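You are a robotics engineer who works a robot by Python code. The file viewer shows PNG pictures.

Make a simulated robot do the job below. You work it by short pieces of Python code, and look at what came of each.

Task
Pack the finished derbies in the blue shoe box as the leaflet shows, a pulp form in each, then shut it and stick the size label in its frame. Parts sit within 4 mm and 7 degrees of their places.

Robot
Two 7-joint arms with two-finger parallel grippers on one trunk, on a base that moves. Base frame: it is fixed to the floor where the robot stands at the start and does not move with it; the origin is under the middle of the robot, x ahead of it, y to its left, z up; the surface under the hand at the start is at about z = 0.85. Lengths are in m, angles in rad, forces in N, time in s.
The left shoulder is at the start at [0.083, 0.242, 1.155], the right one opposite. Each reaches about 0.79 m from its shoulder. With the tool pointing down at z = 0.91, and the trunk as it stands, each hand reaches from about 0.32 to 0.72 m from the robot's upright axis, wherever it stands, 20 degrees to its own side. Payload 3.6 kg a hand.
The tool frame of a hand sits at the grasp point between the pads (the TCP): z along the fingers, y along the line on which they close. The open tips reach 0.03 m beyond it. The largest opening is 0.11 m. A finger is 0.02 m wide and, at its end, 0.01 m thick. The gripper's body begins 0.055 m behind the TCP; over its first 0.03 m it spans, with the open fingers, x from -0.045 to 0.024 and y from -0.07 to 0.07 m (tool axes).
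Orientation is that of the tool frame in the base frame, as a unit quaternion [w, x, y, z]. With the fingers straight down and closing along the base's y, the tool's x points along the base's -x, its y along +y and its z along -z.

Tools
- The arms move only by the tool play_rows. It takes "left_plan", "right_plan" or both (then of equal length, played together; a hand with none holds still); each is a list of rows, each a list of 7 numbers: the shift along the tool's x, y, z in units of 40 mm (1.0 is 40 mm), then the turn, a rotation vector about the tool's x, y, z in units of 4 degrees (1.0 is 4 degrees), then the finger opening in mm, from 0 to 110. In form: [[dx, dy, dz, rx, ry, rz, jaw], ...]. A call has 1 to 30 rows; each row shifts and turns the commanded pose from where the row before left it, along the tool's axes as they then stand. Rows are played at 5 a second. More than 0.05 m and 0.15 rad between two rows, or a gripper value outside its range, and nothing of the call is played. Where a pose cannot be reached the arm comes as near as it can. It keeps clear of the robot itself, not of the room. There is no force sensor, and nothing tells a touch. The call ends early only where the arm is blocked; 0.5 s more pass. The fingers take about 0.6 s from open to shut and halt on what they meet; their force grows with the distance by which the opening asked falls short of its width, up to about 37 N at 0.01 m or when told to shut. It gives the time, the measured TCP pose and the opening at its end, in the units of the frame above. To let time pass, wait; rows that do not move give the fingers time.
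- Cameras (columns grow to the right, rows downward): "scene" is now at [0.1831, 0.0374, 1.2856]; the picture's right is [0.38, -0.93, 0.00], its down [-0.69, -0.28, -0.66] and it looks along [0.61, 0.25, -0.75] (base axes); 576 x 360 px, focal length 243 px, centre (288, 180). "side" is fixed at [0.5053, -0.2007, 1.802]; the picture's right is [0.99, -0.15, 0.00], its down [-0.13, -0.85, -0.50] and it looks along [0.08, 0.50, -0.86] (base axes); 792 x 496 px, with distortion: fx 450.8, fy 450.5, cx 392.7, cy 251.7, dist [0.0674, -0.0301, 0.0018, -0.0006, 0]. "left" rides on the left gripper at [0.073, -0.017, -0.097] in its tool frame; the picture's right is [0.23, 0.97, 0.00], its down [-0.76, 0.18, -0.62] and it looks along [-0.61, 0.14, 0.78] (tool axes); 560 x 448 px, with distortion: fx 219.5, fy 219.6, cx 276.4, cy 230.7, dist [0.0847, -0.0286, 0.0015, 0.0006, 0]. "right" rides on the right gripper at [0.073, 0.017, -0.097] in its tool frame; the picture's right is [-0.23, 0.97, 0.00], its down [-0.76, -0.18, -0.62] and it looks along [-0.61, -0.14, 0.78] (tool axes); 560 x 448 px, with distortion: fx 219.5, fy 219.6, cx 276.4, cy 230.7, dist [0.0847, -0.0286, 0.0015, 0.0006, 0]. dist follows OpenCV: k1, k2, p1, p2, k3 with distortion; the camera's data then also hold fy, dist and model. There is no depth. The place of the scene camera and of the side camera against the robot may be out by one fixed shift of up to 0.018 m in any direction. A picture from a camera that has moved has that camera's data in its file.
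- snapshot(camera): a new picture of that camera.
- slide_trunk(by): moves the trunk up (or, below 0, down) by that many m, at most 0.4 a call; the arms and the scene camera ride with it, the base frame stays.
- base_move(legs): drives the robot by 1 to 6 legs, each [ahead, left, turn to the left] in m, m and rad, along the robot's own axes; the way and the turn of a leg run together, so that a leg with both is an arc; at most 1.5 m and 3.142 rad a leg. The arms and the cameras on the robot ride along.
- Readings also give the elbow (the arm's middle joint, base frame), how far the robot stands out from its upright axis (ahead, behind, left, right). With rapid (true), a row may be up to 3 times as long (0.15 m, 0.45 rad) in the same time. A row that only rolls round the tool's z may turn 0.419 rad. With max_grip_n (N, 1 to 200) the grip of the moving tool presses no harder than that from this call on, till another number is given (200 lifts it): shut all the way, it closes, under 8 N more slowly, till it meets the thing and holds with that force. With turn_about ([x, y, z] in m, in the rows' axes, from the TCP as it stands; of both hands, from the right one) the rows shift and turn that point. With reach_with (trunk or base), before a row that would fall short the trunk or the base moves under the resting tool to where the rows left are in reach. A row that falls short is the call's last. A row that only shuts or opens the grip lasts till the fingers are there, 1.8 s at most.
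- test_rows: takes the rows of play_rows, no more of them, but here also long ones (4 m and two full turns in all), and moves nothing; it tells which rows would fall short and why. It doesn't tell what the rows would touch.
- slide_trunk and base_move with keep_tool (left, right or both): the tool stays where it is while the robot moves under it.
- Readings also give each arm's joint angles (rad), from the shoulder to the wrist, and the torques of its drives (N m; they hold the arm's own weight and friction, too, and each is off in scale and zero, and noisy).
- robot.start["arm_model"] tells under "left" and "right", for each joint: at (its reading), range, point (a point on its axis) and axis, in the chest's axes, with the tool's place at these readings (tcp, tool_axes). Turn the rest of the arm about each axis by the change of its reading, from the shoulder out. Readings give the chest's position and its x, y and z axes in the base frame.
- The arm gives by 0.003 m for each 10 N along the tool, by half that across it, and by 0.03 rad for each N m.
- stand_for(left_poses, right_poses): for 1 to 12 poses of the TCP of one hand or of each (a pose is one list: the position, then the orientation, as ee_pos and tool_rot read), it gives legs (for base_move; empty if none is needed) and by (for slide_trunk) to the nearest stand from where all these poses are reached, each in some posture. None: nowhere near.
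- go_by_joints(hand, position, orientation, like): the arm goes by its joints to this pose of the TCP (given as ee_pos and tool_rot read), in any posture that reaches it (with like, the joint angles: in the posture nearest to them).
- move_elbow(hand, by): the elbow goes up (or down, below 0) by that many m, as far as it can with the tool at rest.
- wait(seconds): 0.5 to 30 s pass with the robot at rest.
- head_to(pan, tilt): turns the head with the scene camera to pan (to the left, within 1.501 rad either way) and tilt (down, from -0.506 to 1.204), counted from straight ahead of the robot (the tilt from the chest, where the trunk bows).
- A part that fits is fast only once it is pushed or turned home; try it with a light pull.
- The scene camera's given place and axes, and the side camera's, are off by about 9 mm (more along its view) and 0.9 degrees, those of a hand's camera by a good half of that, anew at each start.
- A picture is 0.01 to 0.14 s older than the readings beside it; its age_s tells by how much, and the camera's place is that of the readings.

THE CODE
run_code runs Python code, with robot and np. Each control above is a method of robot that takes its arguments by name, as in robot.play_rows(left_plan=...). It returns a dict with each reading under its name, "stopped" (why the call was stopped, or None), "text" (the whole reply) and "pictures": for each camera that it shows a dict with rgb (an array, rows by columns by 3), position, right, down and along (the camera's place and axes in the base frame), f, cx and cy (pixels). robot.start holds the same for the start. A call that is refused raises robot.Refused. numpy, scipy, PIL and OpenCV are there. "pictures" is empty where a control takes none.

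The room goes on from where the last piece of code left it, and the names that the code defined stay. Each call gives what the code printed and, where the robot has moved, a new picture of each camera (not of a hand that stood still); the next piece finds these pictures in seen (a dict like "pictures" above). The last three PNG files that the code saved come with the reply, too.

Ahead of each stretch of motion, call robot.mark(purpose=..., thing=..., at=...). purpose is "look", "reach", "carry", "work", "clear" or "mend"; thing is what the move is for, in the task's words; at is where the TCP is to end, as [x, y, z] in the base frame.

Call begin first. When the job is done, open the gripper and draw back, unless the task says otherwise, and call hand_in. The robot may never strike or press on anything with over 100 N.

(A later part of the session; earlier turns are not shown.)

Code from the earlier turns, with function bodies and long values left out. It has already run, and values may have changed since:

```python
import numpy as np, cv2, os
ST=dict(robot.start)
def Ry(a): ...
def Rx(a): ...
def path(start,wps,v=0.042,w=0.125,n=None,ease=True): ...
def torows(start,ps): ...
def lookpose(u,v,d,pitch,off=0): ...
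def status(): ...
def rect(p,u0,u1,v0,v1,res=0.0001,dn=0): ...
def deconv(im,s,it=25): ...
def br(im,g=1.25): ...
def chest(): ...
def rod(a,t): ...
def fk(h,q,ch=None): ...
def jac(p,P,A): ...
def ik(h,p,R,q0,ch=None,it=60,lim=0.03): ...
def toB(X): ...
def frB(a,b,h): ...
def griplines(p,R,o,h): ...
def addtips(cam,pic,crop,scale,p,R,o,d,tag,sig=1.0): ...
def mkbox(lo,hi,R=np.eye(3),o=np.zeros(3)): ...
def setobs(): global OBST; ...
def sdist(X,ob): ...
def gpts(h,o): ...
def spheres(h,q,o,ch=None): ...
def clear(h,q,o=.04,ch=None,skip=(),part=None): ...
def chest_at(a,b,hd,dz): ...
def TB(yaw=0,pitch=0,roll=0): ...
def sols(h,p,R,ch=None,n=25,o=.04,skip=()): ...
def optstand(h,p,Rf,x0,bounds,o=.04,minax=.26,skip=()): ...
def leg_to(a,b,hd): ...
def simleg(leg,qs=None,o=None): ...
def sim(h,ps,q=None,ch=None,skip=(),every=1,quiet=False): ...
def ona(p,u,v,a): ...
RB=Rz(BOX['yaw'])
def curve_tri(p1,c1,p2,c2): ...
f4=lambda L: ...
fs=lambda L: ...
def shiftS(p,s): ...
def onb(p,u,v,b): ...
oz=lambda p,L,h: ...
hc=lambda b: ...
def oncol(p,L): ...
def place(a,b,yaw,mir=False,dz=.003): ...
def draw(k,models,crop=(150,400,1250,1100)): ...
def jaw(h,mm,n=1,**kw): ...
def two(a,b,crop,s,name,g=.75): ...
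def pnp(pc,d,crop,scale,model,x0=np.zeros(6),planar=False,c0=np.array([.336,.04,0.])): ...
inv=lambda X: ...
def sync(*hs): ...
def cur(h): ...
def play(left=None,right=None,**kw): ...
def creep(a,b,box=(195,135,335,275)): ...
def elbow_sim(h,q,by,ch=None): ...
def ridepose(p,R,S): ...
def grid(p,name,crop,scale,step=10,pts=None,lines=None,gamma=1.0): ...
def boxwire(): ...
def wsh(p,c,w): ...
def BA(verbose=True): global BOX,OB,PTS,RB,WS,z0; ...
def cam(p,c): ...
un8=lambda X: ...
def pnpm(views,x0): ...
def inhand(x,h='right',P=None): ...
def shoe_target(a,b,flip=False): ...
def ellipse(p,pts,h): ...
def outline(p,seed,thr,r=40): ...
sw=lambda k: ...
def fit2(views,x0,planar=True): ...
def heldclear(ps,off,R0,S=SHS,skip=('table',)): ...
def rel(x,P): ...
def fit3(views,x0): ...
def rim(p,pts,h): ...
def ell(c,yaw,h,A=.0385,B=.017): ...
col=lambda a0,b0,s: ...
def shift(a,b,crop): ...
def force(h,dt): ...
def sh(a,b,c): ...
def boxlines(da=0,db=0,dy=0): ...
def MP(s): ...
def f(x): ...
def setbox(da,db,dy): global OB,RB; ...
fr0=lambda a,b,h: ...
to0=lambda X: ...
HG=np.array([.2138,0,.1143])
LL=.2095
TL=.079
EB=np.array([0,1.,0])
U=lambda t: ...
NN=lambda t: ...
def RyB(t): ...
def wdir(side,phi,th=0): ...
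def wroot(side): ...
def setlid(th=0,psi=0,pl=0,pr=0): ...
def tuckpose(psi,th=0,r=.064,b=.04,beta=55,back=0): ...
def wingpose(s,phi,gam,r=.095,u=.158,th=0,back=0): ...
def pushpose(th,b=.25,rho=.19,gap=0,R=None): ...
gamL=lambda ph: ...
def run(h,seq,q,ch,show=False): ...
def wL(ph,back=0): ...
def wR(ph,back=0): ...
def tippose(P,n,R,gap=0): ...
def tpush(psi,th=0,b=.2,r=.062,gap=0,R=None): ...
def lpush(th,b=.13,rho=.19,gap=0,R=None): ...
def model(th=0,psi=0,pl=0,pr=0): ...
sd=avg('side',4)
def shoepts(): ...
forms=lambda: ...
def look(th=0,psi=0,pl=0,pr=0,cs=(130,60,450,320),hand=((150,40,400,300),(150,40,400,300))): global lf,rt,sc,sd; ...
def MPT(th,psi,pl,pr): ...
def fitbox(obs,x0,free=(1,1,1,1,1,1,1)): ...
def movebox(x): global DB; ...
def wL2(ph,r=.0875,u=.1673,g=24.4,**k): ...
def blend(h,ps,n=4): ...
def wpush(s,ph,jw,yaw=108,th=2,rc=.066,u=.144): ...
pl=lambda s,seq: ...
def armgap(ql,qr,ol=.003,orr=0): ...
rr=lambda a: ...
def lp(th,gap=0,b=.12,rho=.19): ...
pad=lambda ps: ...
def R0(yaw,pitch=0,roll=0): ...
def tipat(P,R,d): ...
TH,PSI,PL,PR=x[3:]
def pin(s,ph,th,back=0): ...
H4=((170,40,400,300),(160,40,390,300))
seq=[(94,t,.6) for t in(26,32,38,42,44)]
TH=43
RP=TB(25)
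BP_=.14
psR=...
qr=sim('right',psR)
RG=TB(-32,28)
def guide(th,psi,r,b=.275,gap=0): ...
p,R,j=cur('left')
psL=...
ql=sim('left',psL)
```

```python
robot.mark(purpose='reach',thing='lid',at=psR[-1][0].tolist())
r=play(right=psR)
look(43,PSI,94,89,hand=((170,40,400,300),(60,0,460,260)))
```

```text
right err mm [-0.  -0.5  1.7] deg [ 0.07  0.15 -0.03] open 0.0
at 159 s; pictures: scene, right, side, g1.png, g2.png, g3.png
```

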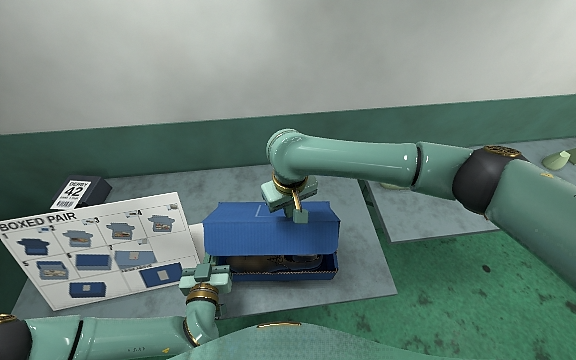

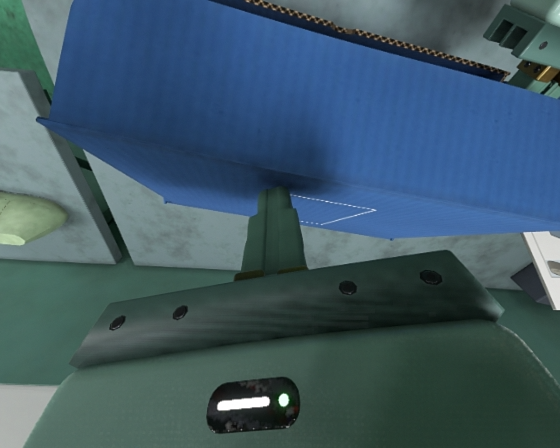

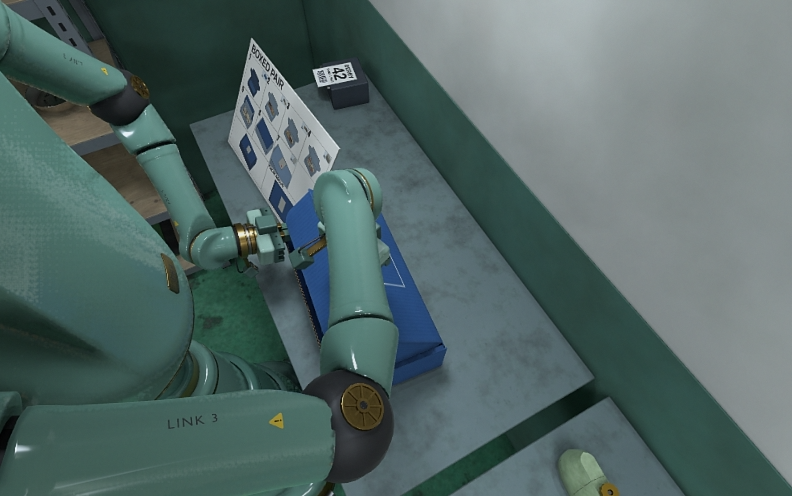

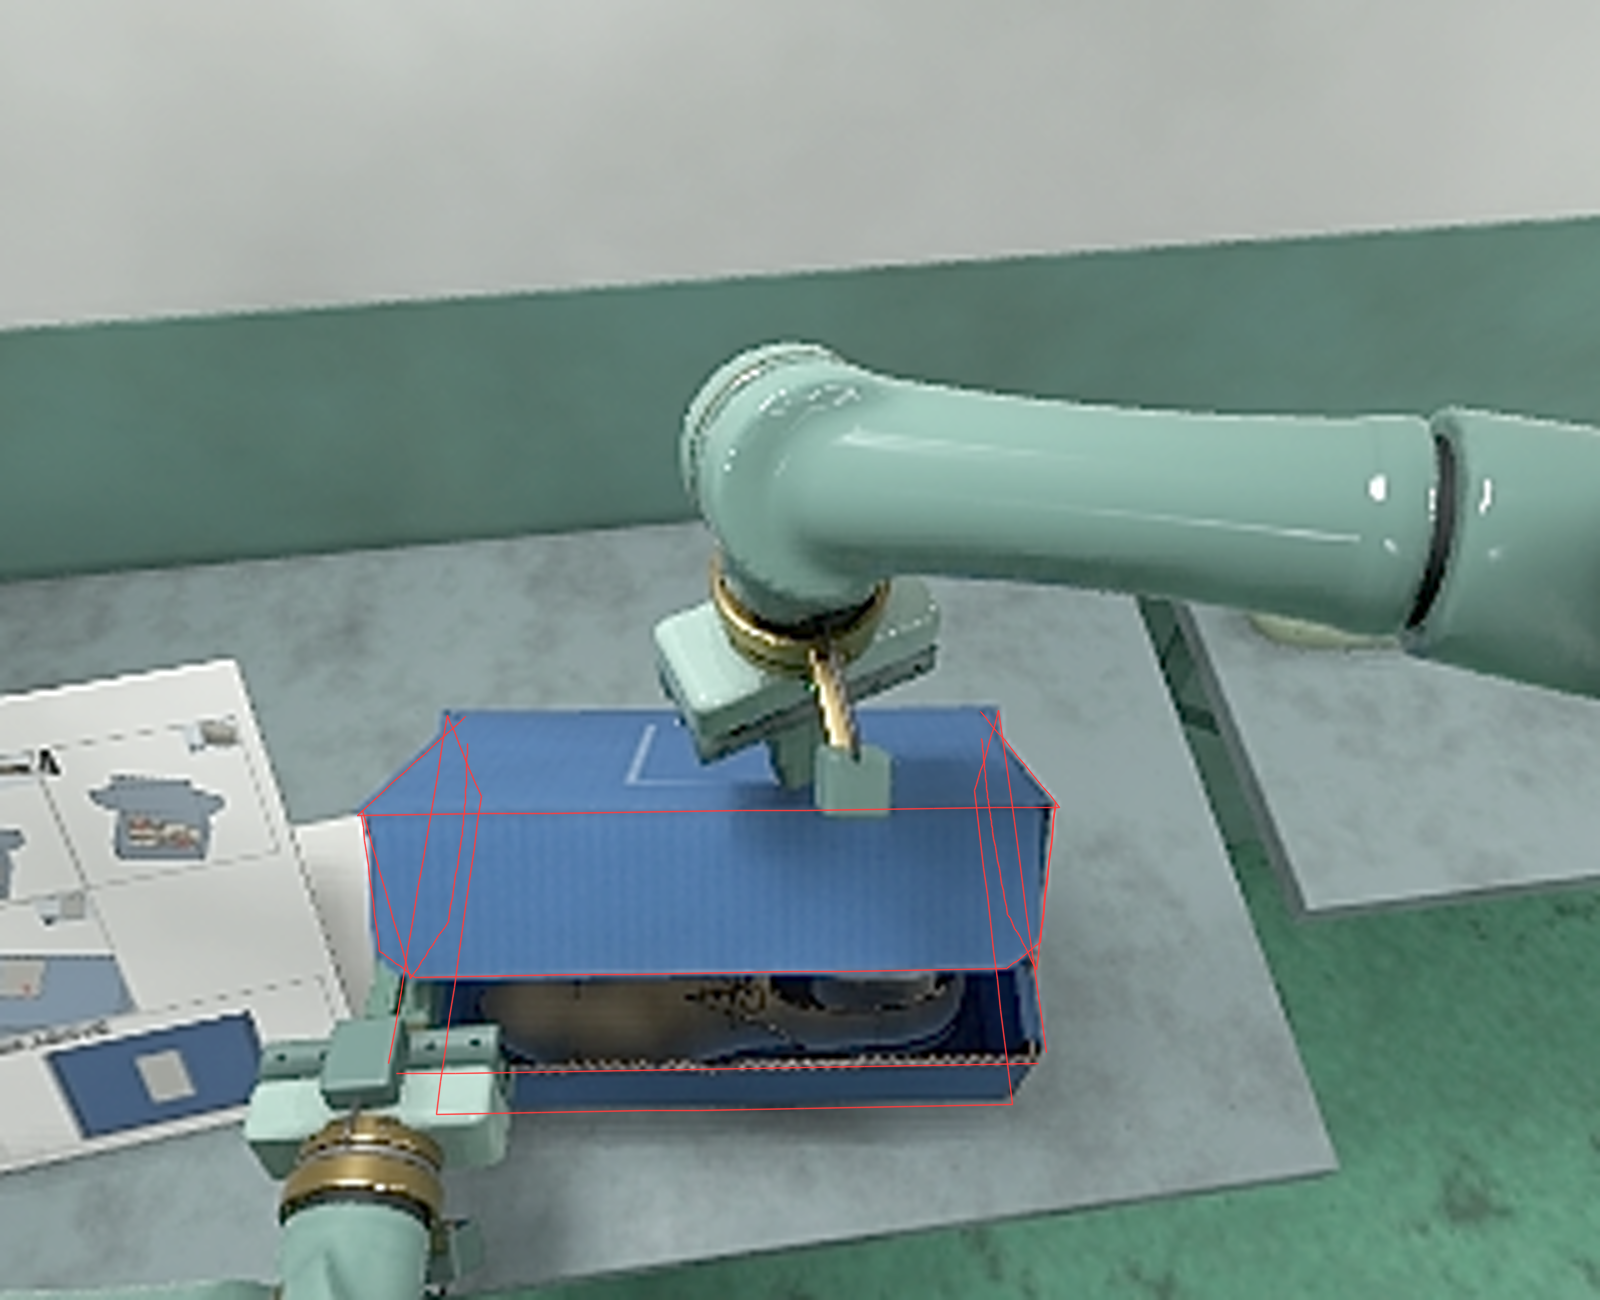

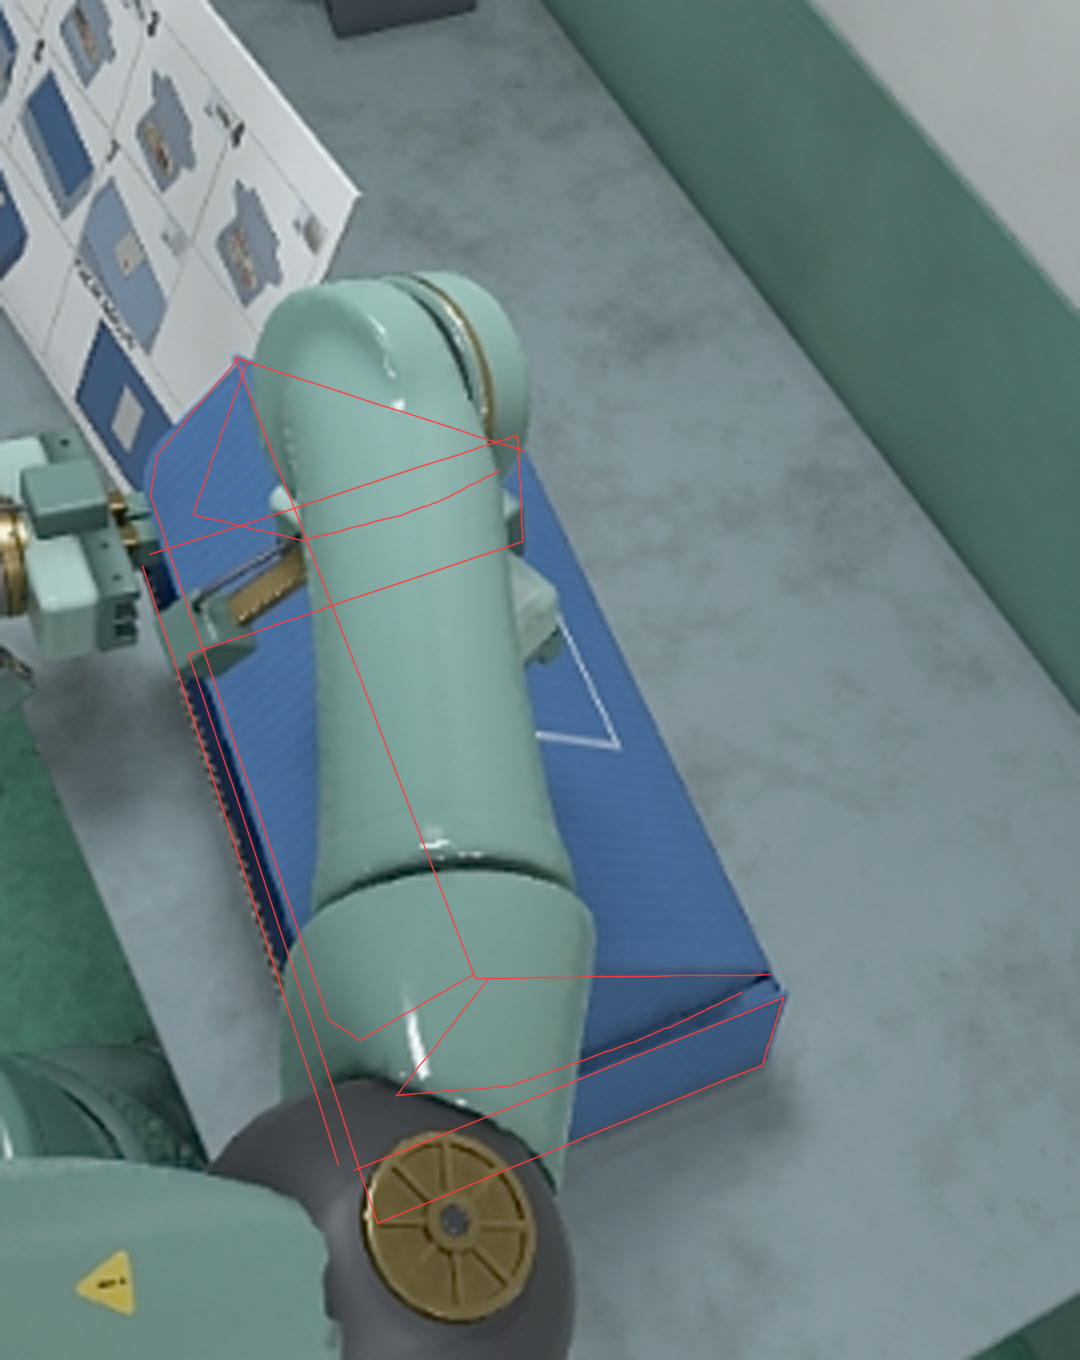

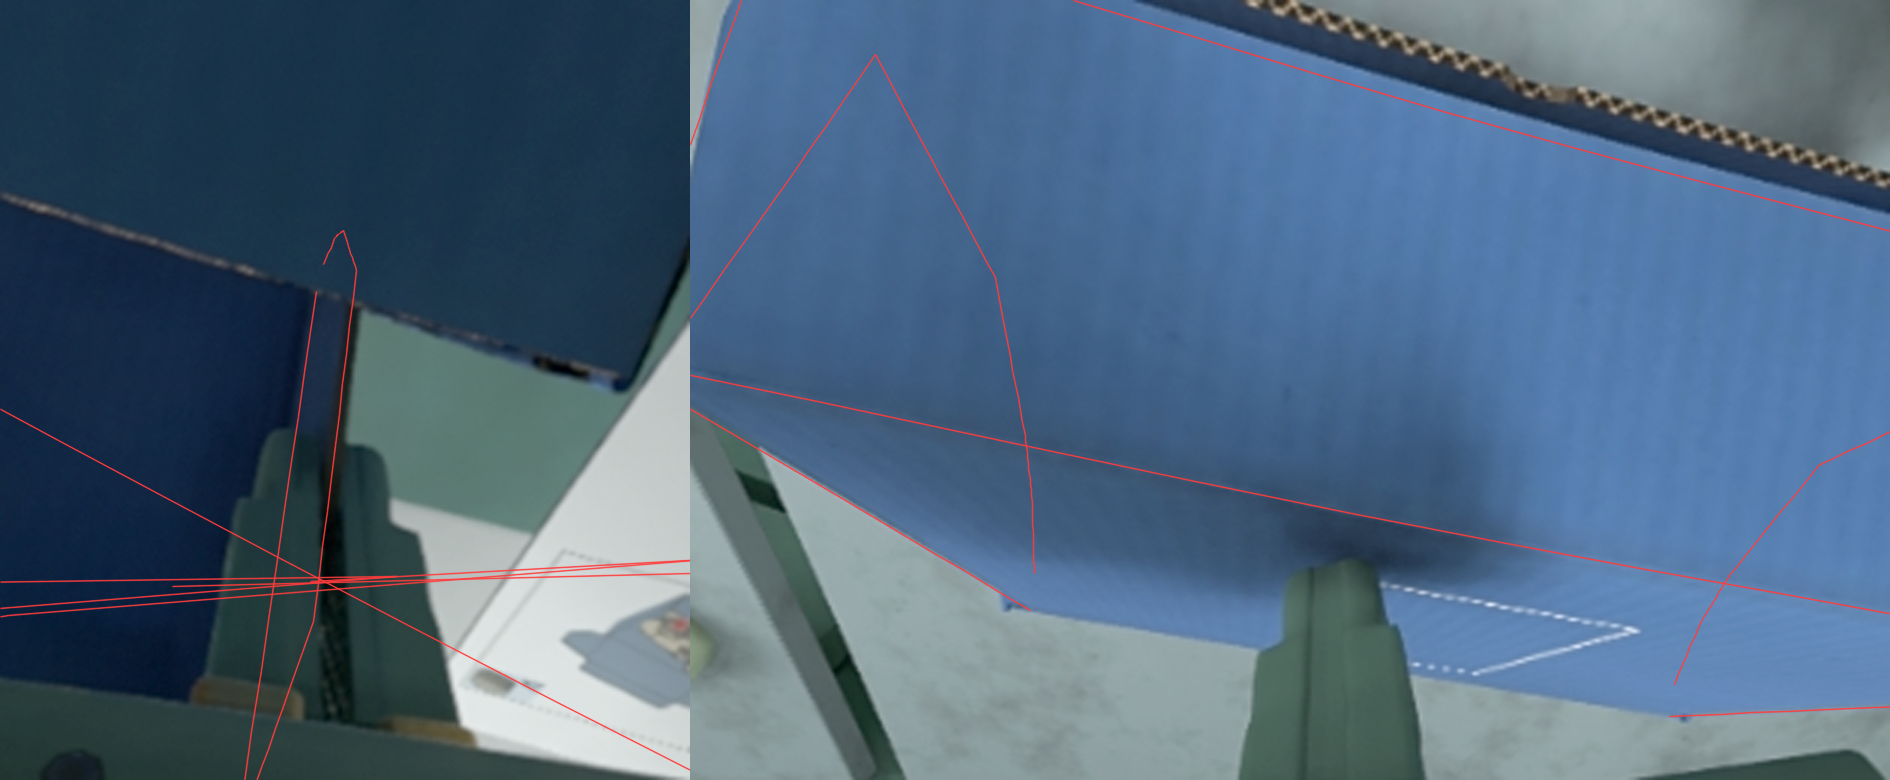

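```python
import inspect
print(len(psL))
status()
```

```text
13
left [0.4061 0.3515 1.0083] open 0.0027 q [ 0.39  0.52 -1.75  1.42 -0.56 -1.6   2.76] elbow [0.1497, 0.4938, 1.2642]
right [0.5106 0.1687 1.1369] open 0.0 q [ 1.05  0.27 -1.54  1.54  1.61 -1.75  1.44] elbow [0.4809, -0.1141, 1.3736]
t 158.6 base [0.1225, 0.0978, 0.257] trunk [-0.642, 0.121] chest [0.1261, 0.1001, 1.5291] [0.9675, 0.2528, -0.0039]
at 159 s; pictures: none, as the robot has not moved
```

```python
look(43,89,94,80)
for p,R,j in psL: print(toB(p).round(3),round(j,1))
```

```text
[0.037 0.335 0.155] 12
[0.037 0.335 0.155] 22
[0.018 0.336 0.16 ] 22.0
[-0.017  0.336  0.171] 21.6
[-0.028  0.334  0.179] 18.3
[-0.037  0.332  0.185] 14.9
[-0.042  0.329  0.191] 11.6
[-0.045  0.325  0.195] 8.2
[-0.046  0.319  0.198] 6.3
[-0.047  0.311  0.201] 4.5
[-0.048  0.302  0.203] 2.7
[-0.046  0.291  0.205] 0.9
[-0.045  0.285  0.205] 0.0
at 159 s; pictures: g1.png, g2.png, g3.png
```

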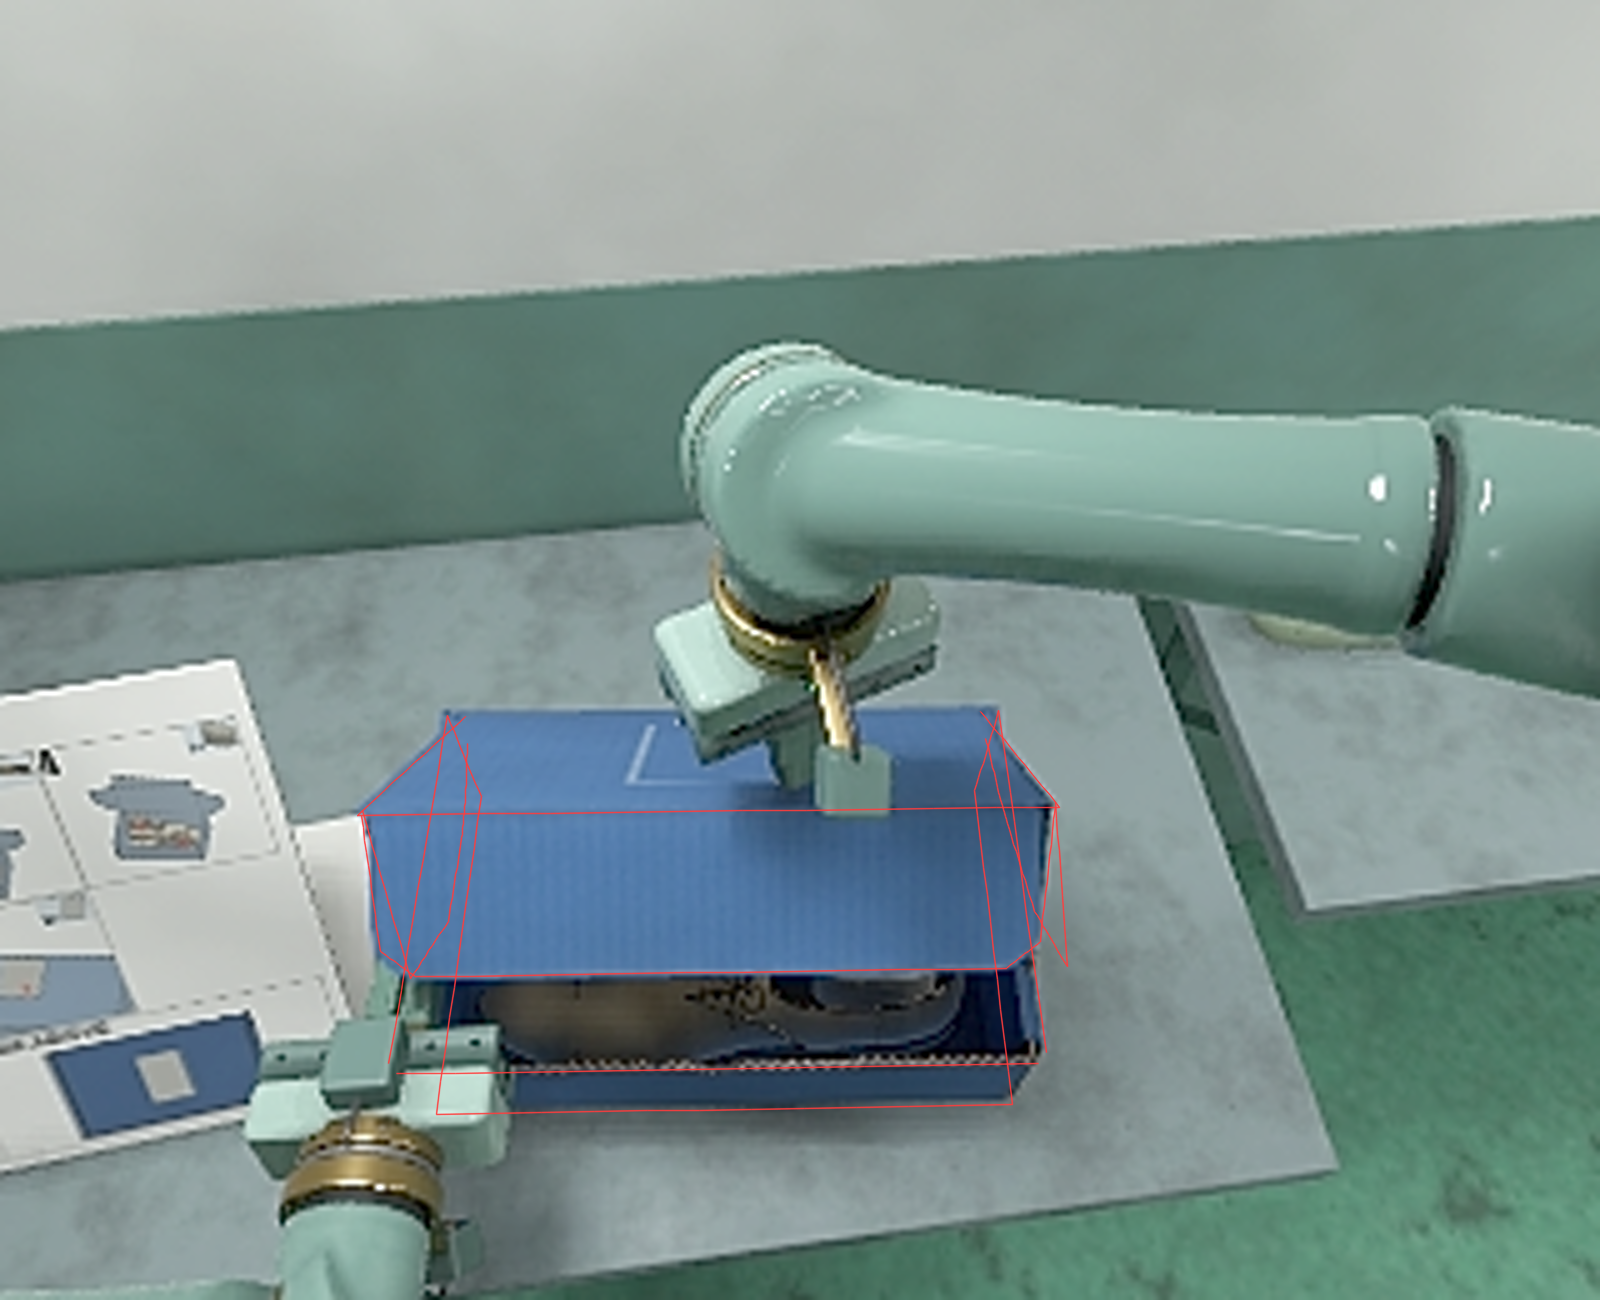

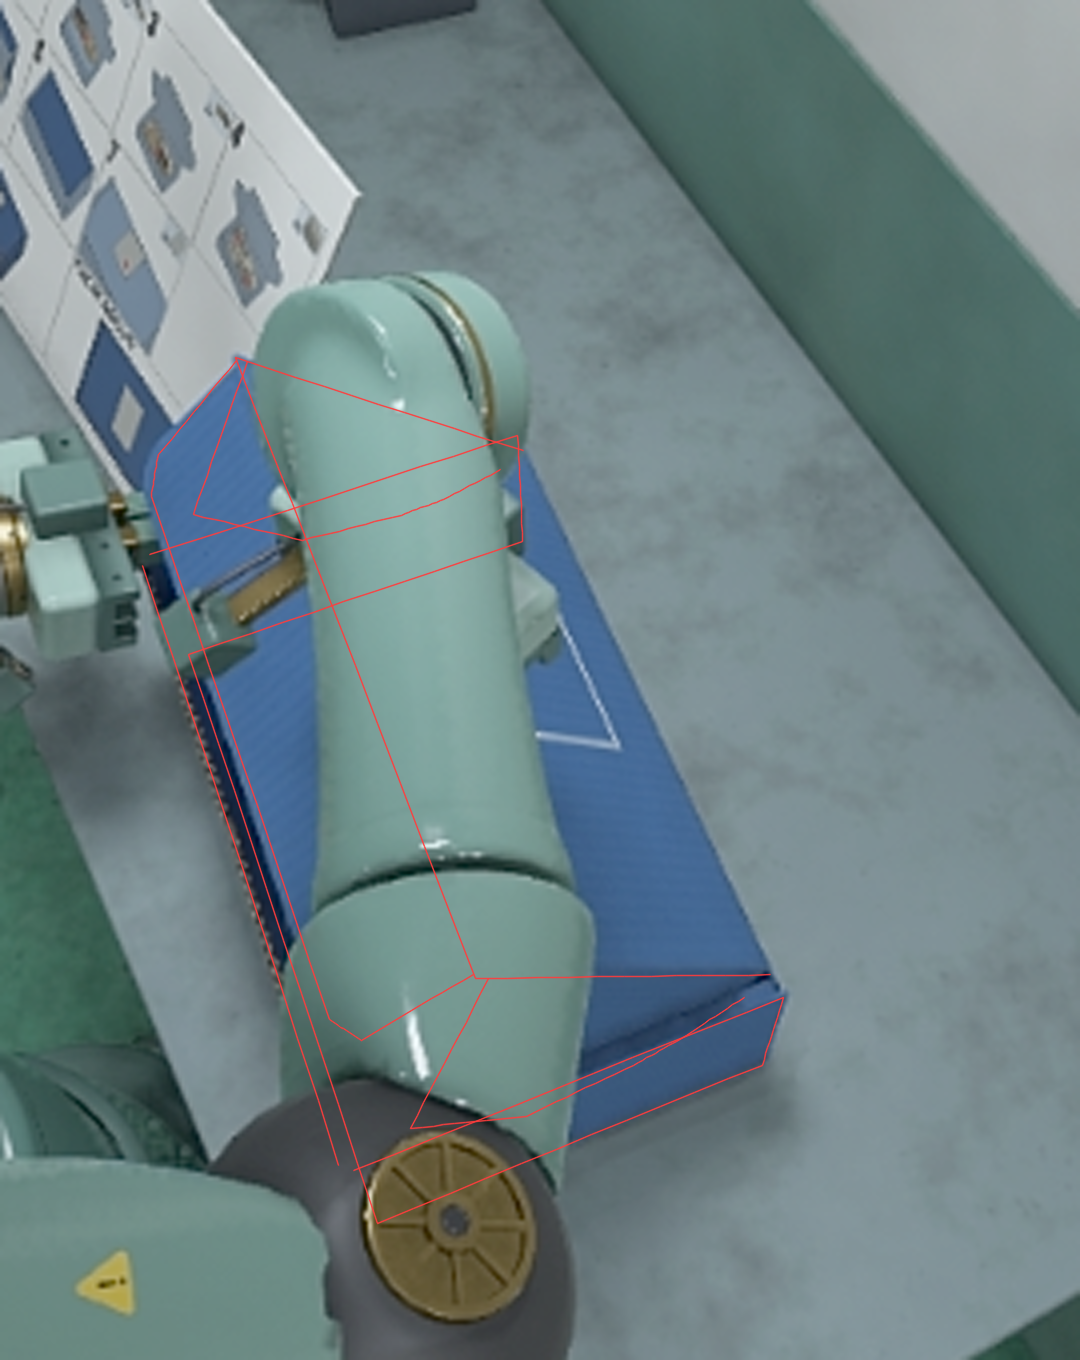

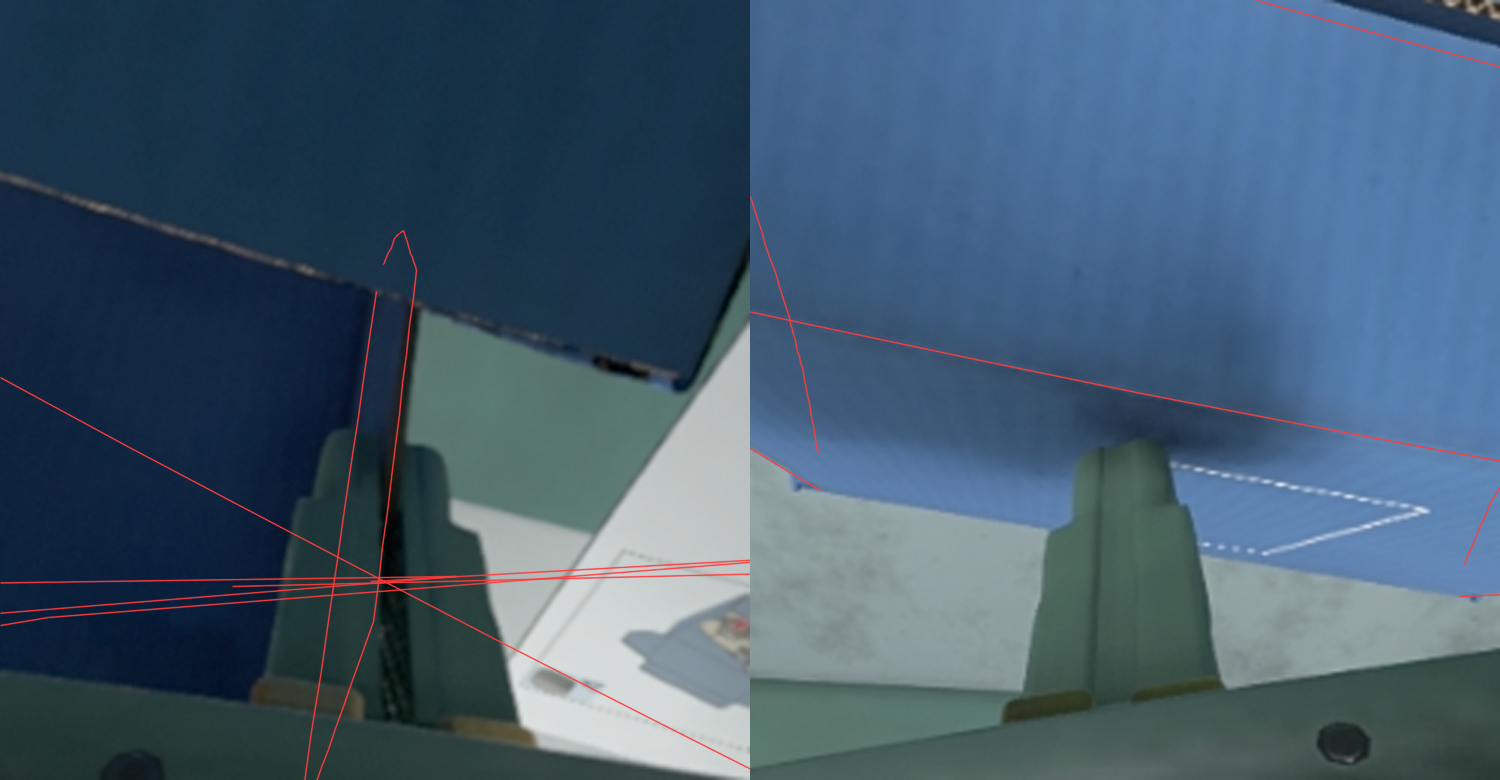

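```python
robot.mark(purpose='reach',thing='tuck flap of the lid',at=[float(x) for x in psL[-1][0]])
r=play(left=psL);print(r['stopped']);status()
look(43,89,88,88)
```

```text
left err mm [-0.2  2.5 -0.2] deg [ 0.11 -0.43 -0.13] open 0.0
None
left [0.3371 0.2858 1.0557] open 0.0 q [ 0.91  0.71 -2.09  2.1   0.35 -1.2   1.76] elbow [0.2216, 0.5677, 1.3599]
right [0.5106 0.1689 1.1369] open 0.0 q [ 1.05  0.27 -1.53  1.55  1.6  -1.75  1.44] elbow [0.4809, -0.1141, 1.3736]
t 161.7 base [0.1225, 0.0978, 0.257] trunk [-0.642, 0.121] chest [0.1263, 0.1005, 1.5289] [0.9675, 0.2529, -0.0041]
at 162 s; pictures: scene, left, side, g1.png, g2.png, g3.png
```

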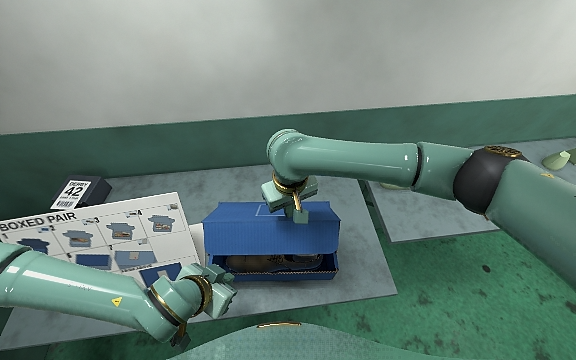

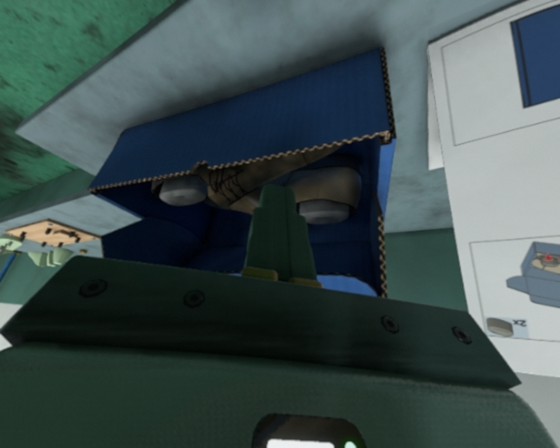

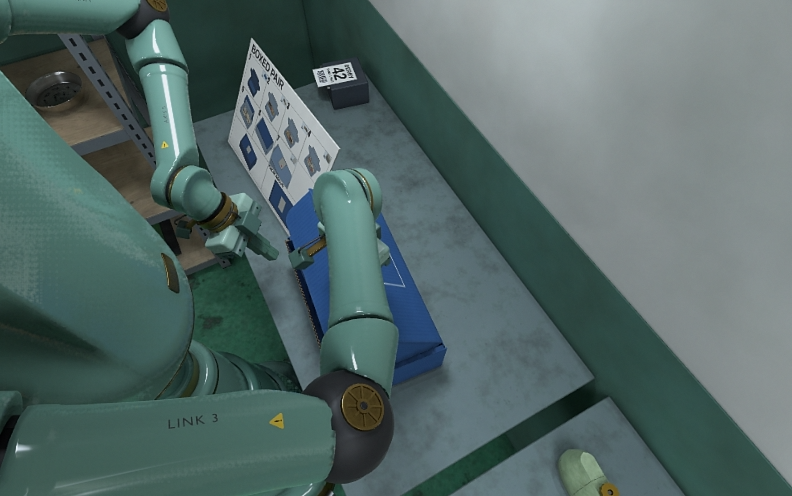

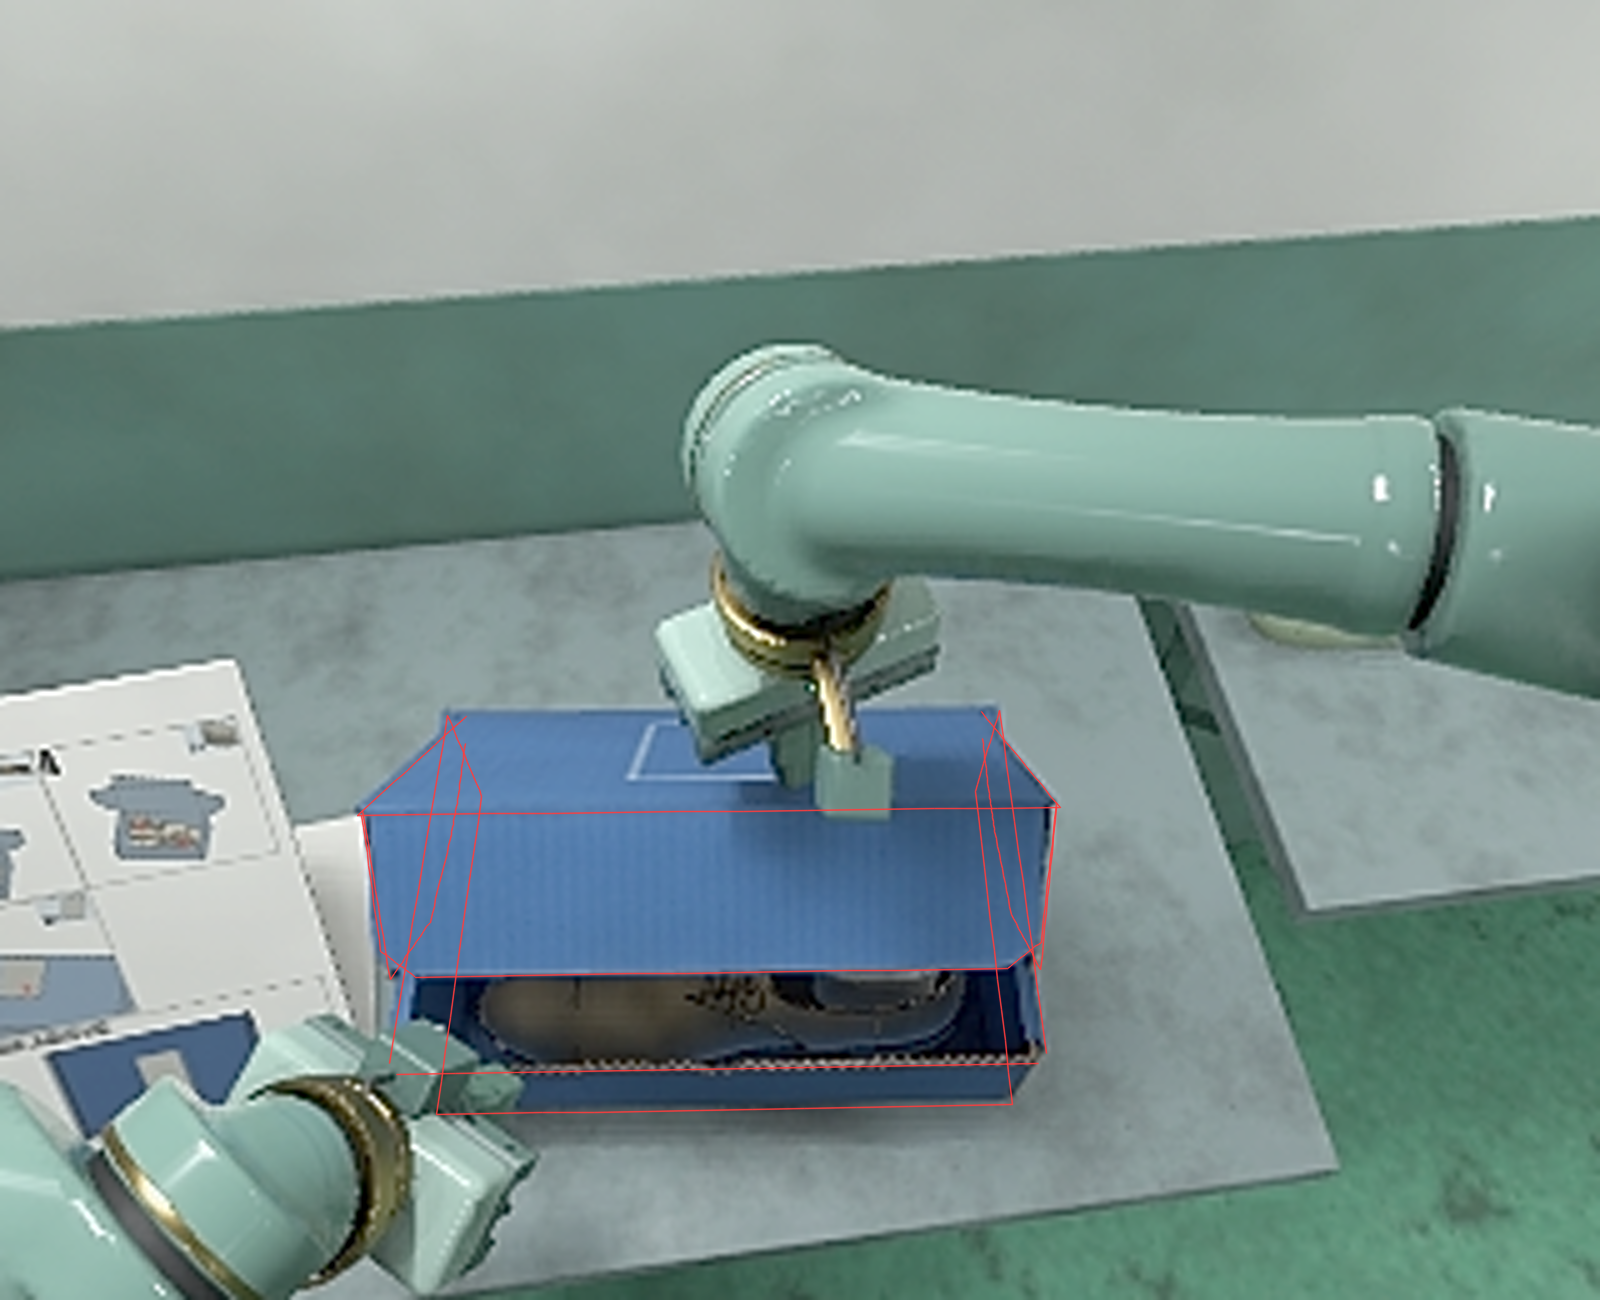

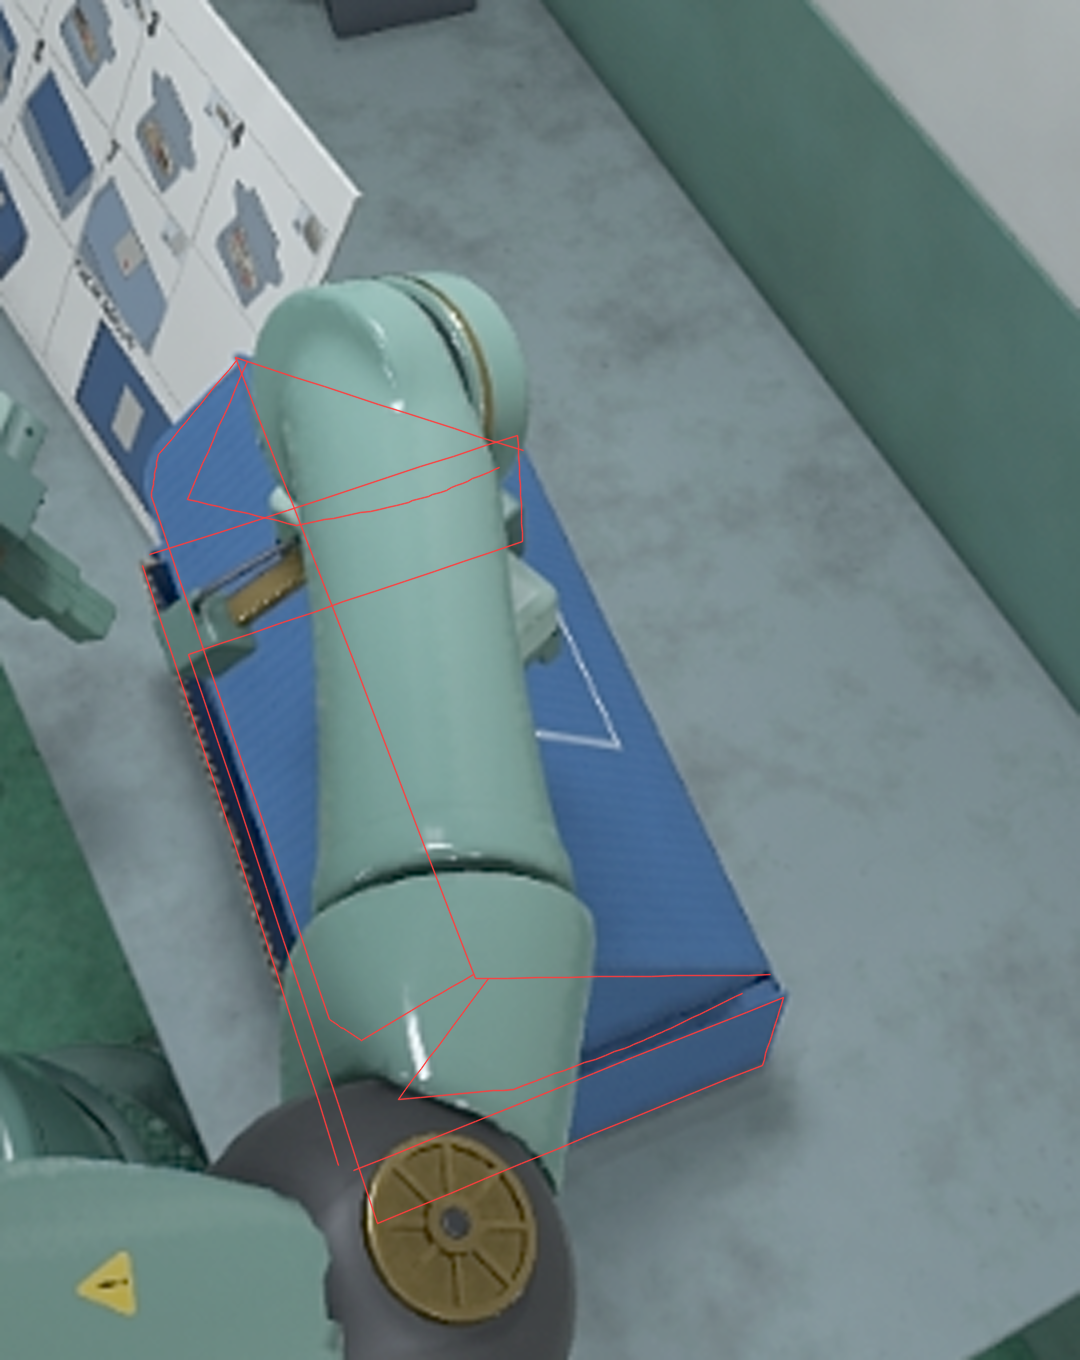

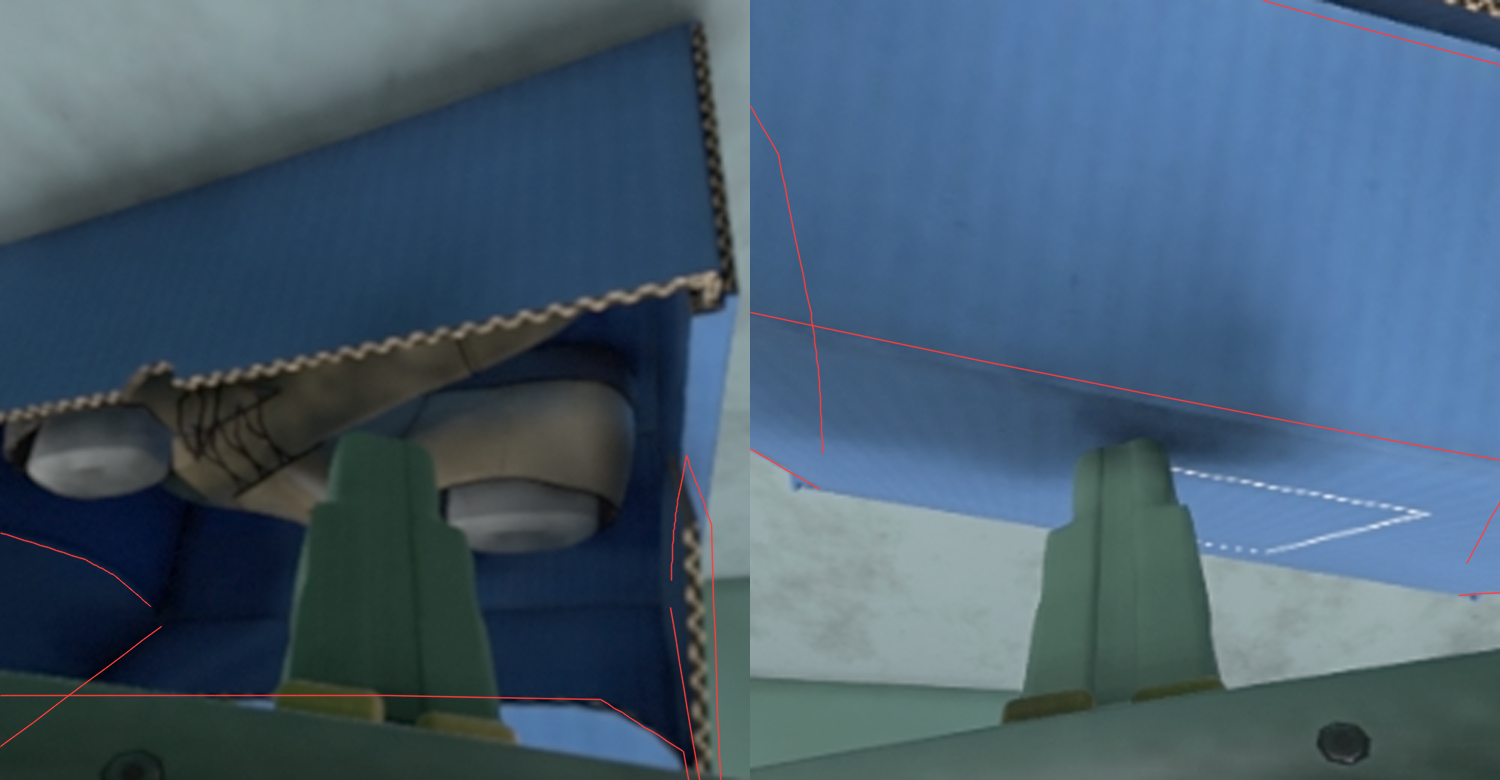

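```python
ths=[44.5,47,49.5,52,54.5,57,59.5,62,64,65.3,66]
psR=[lp(t,0,BP_) for t in ths]
g0=guide(52,89,.06,gap=.002)
psL=path(cur('left'),[g0],n=4,ease=False)+[guide(t,np.interp(t,[52,60,66],[89,96,101]),np.interp(t,[52,60,66],[.06,.058,.055])) for t in ths[4:]]
for t,a,b in zip(ths,psL,psR): print(t,toB(a[0]).round(3),toB(b[0]).round(3))
t0={h:np.array(ST[h+'_joint torques']) if h+'_joint torques' in ST else None for h in('left','right')}
robot.mark(purpose='work',thing='lid of the shoe box',at=[float(x) for x in psR[-1][0]])
r=play(left=psL,right=psR);print(r['stopped']);status()
look(66,101,89,89)
```

```text
44.5 [-0.038  0.283  0.209] [0.095 0.135 0.281]
47 [-0.03   0.282  0.213] [0.089 0.135 0.275]
49.5 [-0.023  0.28   0.217] [0.084 0.135 0.269]
52 [-0.016  0.278  0.221] [0.078 0.135 0.262]
54.5 [-0.016  0.279  0.21 ] [0.073 0.135 0.256]
57 [-0.017  0.279  0.2  ] [0.069 0.135 0.249]
59.5 [-0.017  0.279  0.19 ] [0.064 0.135 0.242]
62 [-0.017  0.279  0.182] [0.06  0.135 0.235]
64 [-0.017  0.279  0.175] [0.057 0.135 0.229]
65.3 [-0.016  0.279  0.17 ] [0.055 0.135 0.225]
66 [-0.016  0.279  0.168] [0.054 0.135 0.223]
left err mm [-0.1 -0.4  1.1] deg [0.03 0.06 0.06] open 0.0
right err mm [-0.8  1.3  2.5] deg [-0.07 -0.15 -0.14] open 0.0
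None
left [0.3667 0.2833 1.0201] open 0.0 q [ 0.9   0.64 -2.08  1.91  0.34 -1.06  1.71] elbow [0.235, 0.5451, 1.352]
right [0.4665 0.1606 1.0764] open 0.0 q [ 0.92  0.27 -1.6   1.56  1.42 -1.65  1.45] elbow [0.4571, -0.1202, 1.3396]
t 164.2 base [0.1225, 0.0978, 0.257] trunk [-0.642, 0.121] chest [0.1262, 0.1, 1.5286] [0.9675, 0.2528, -0.0034]
at 164 s; pictures: scene, right, left, side, g1.png, g2.png, g3.png
```

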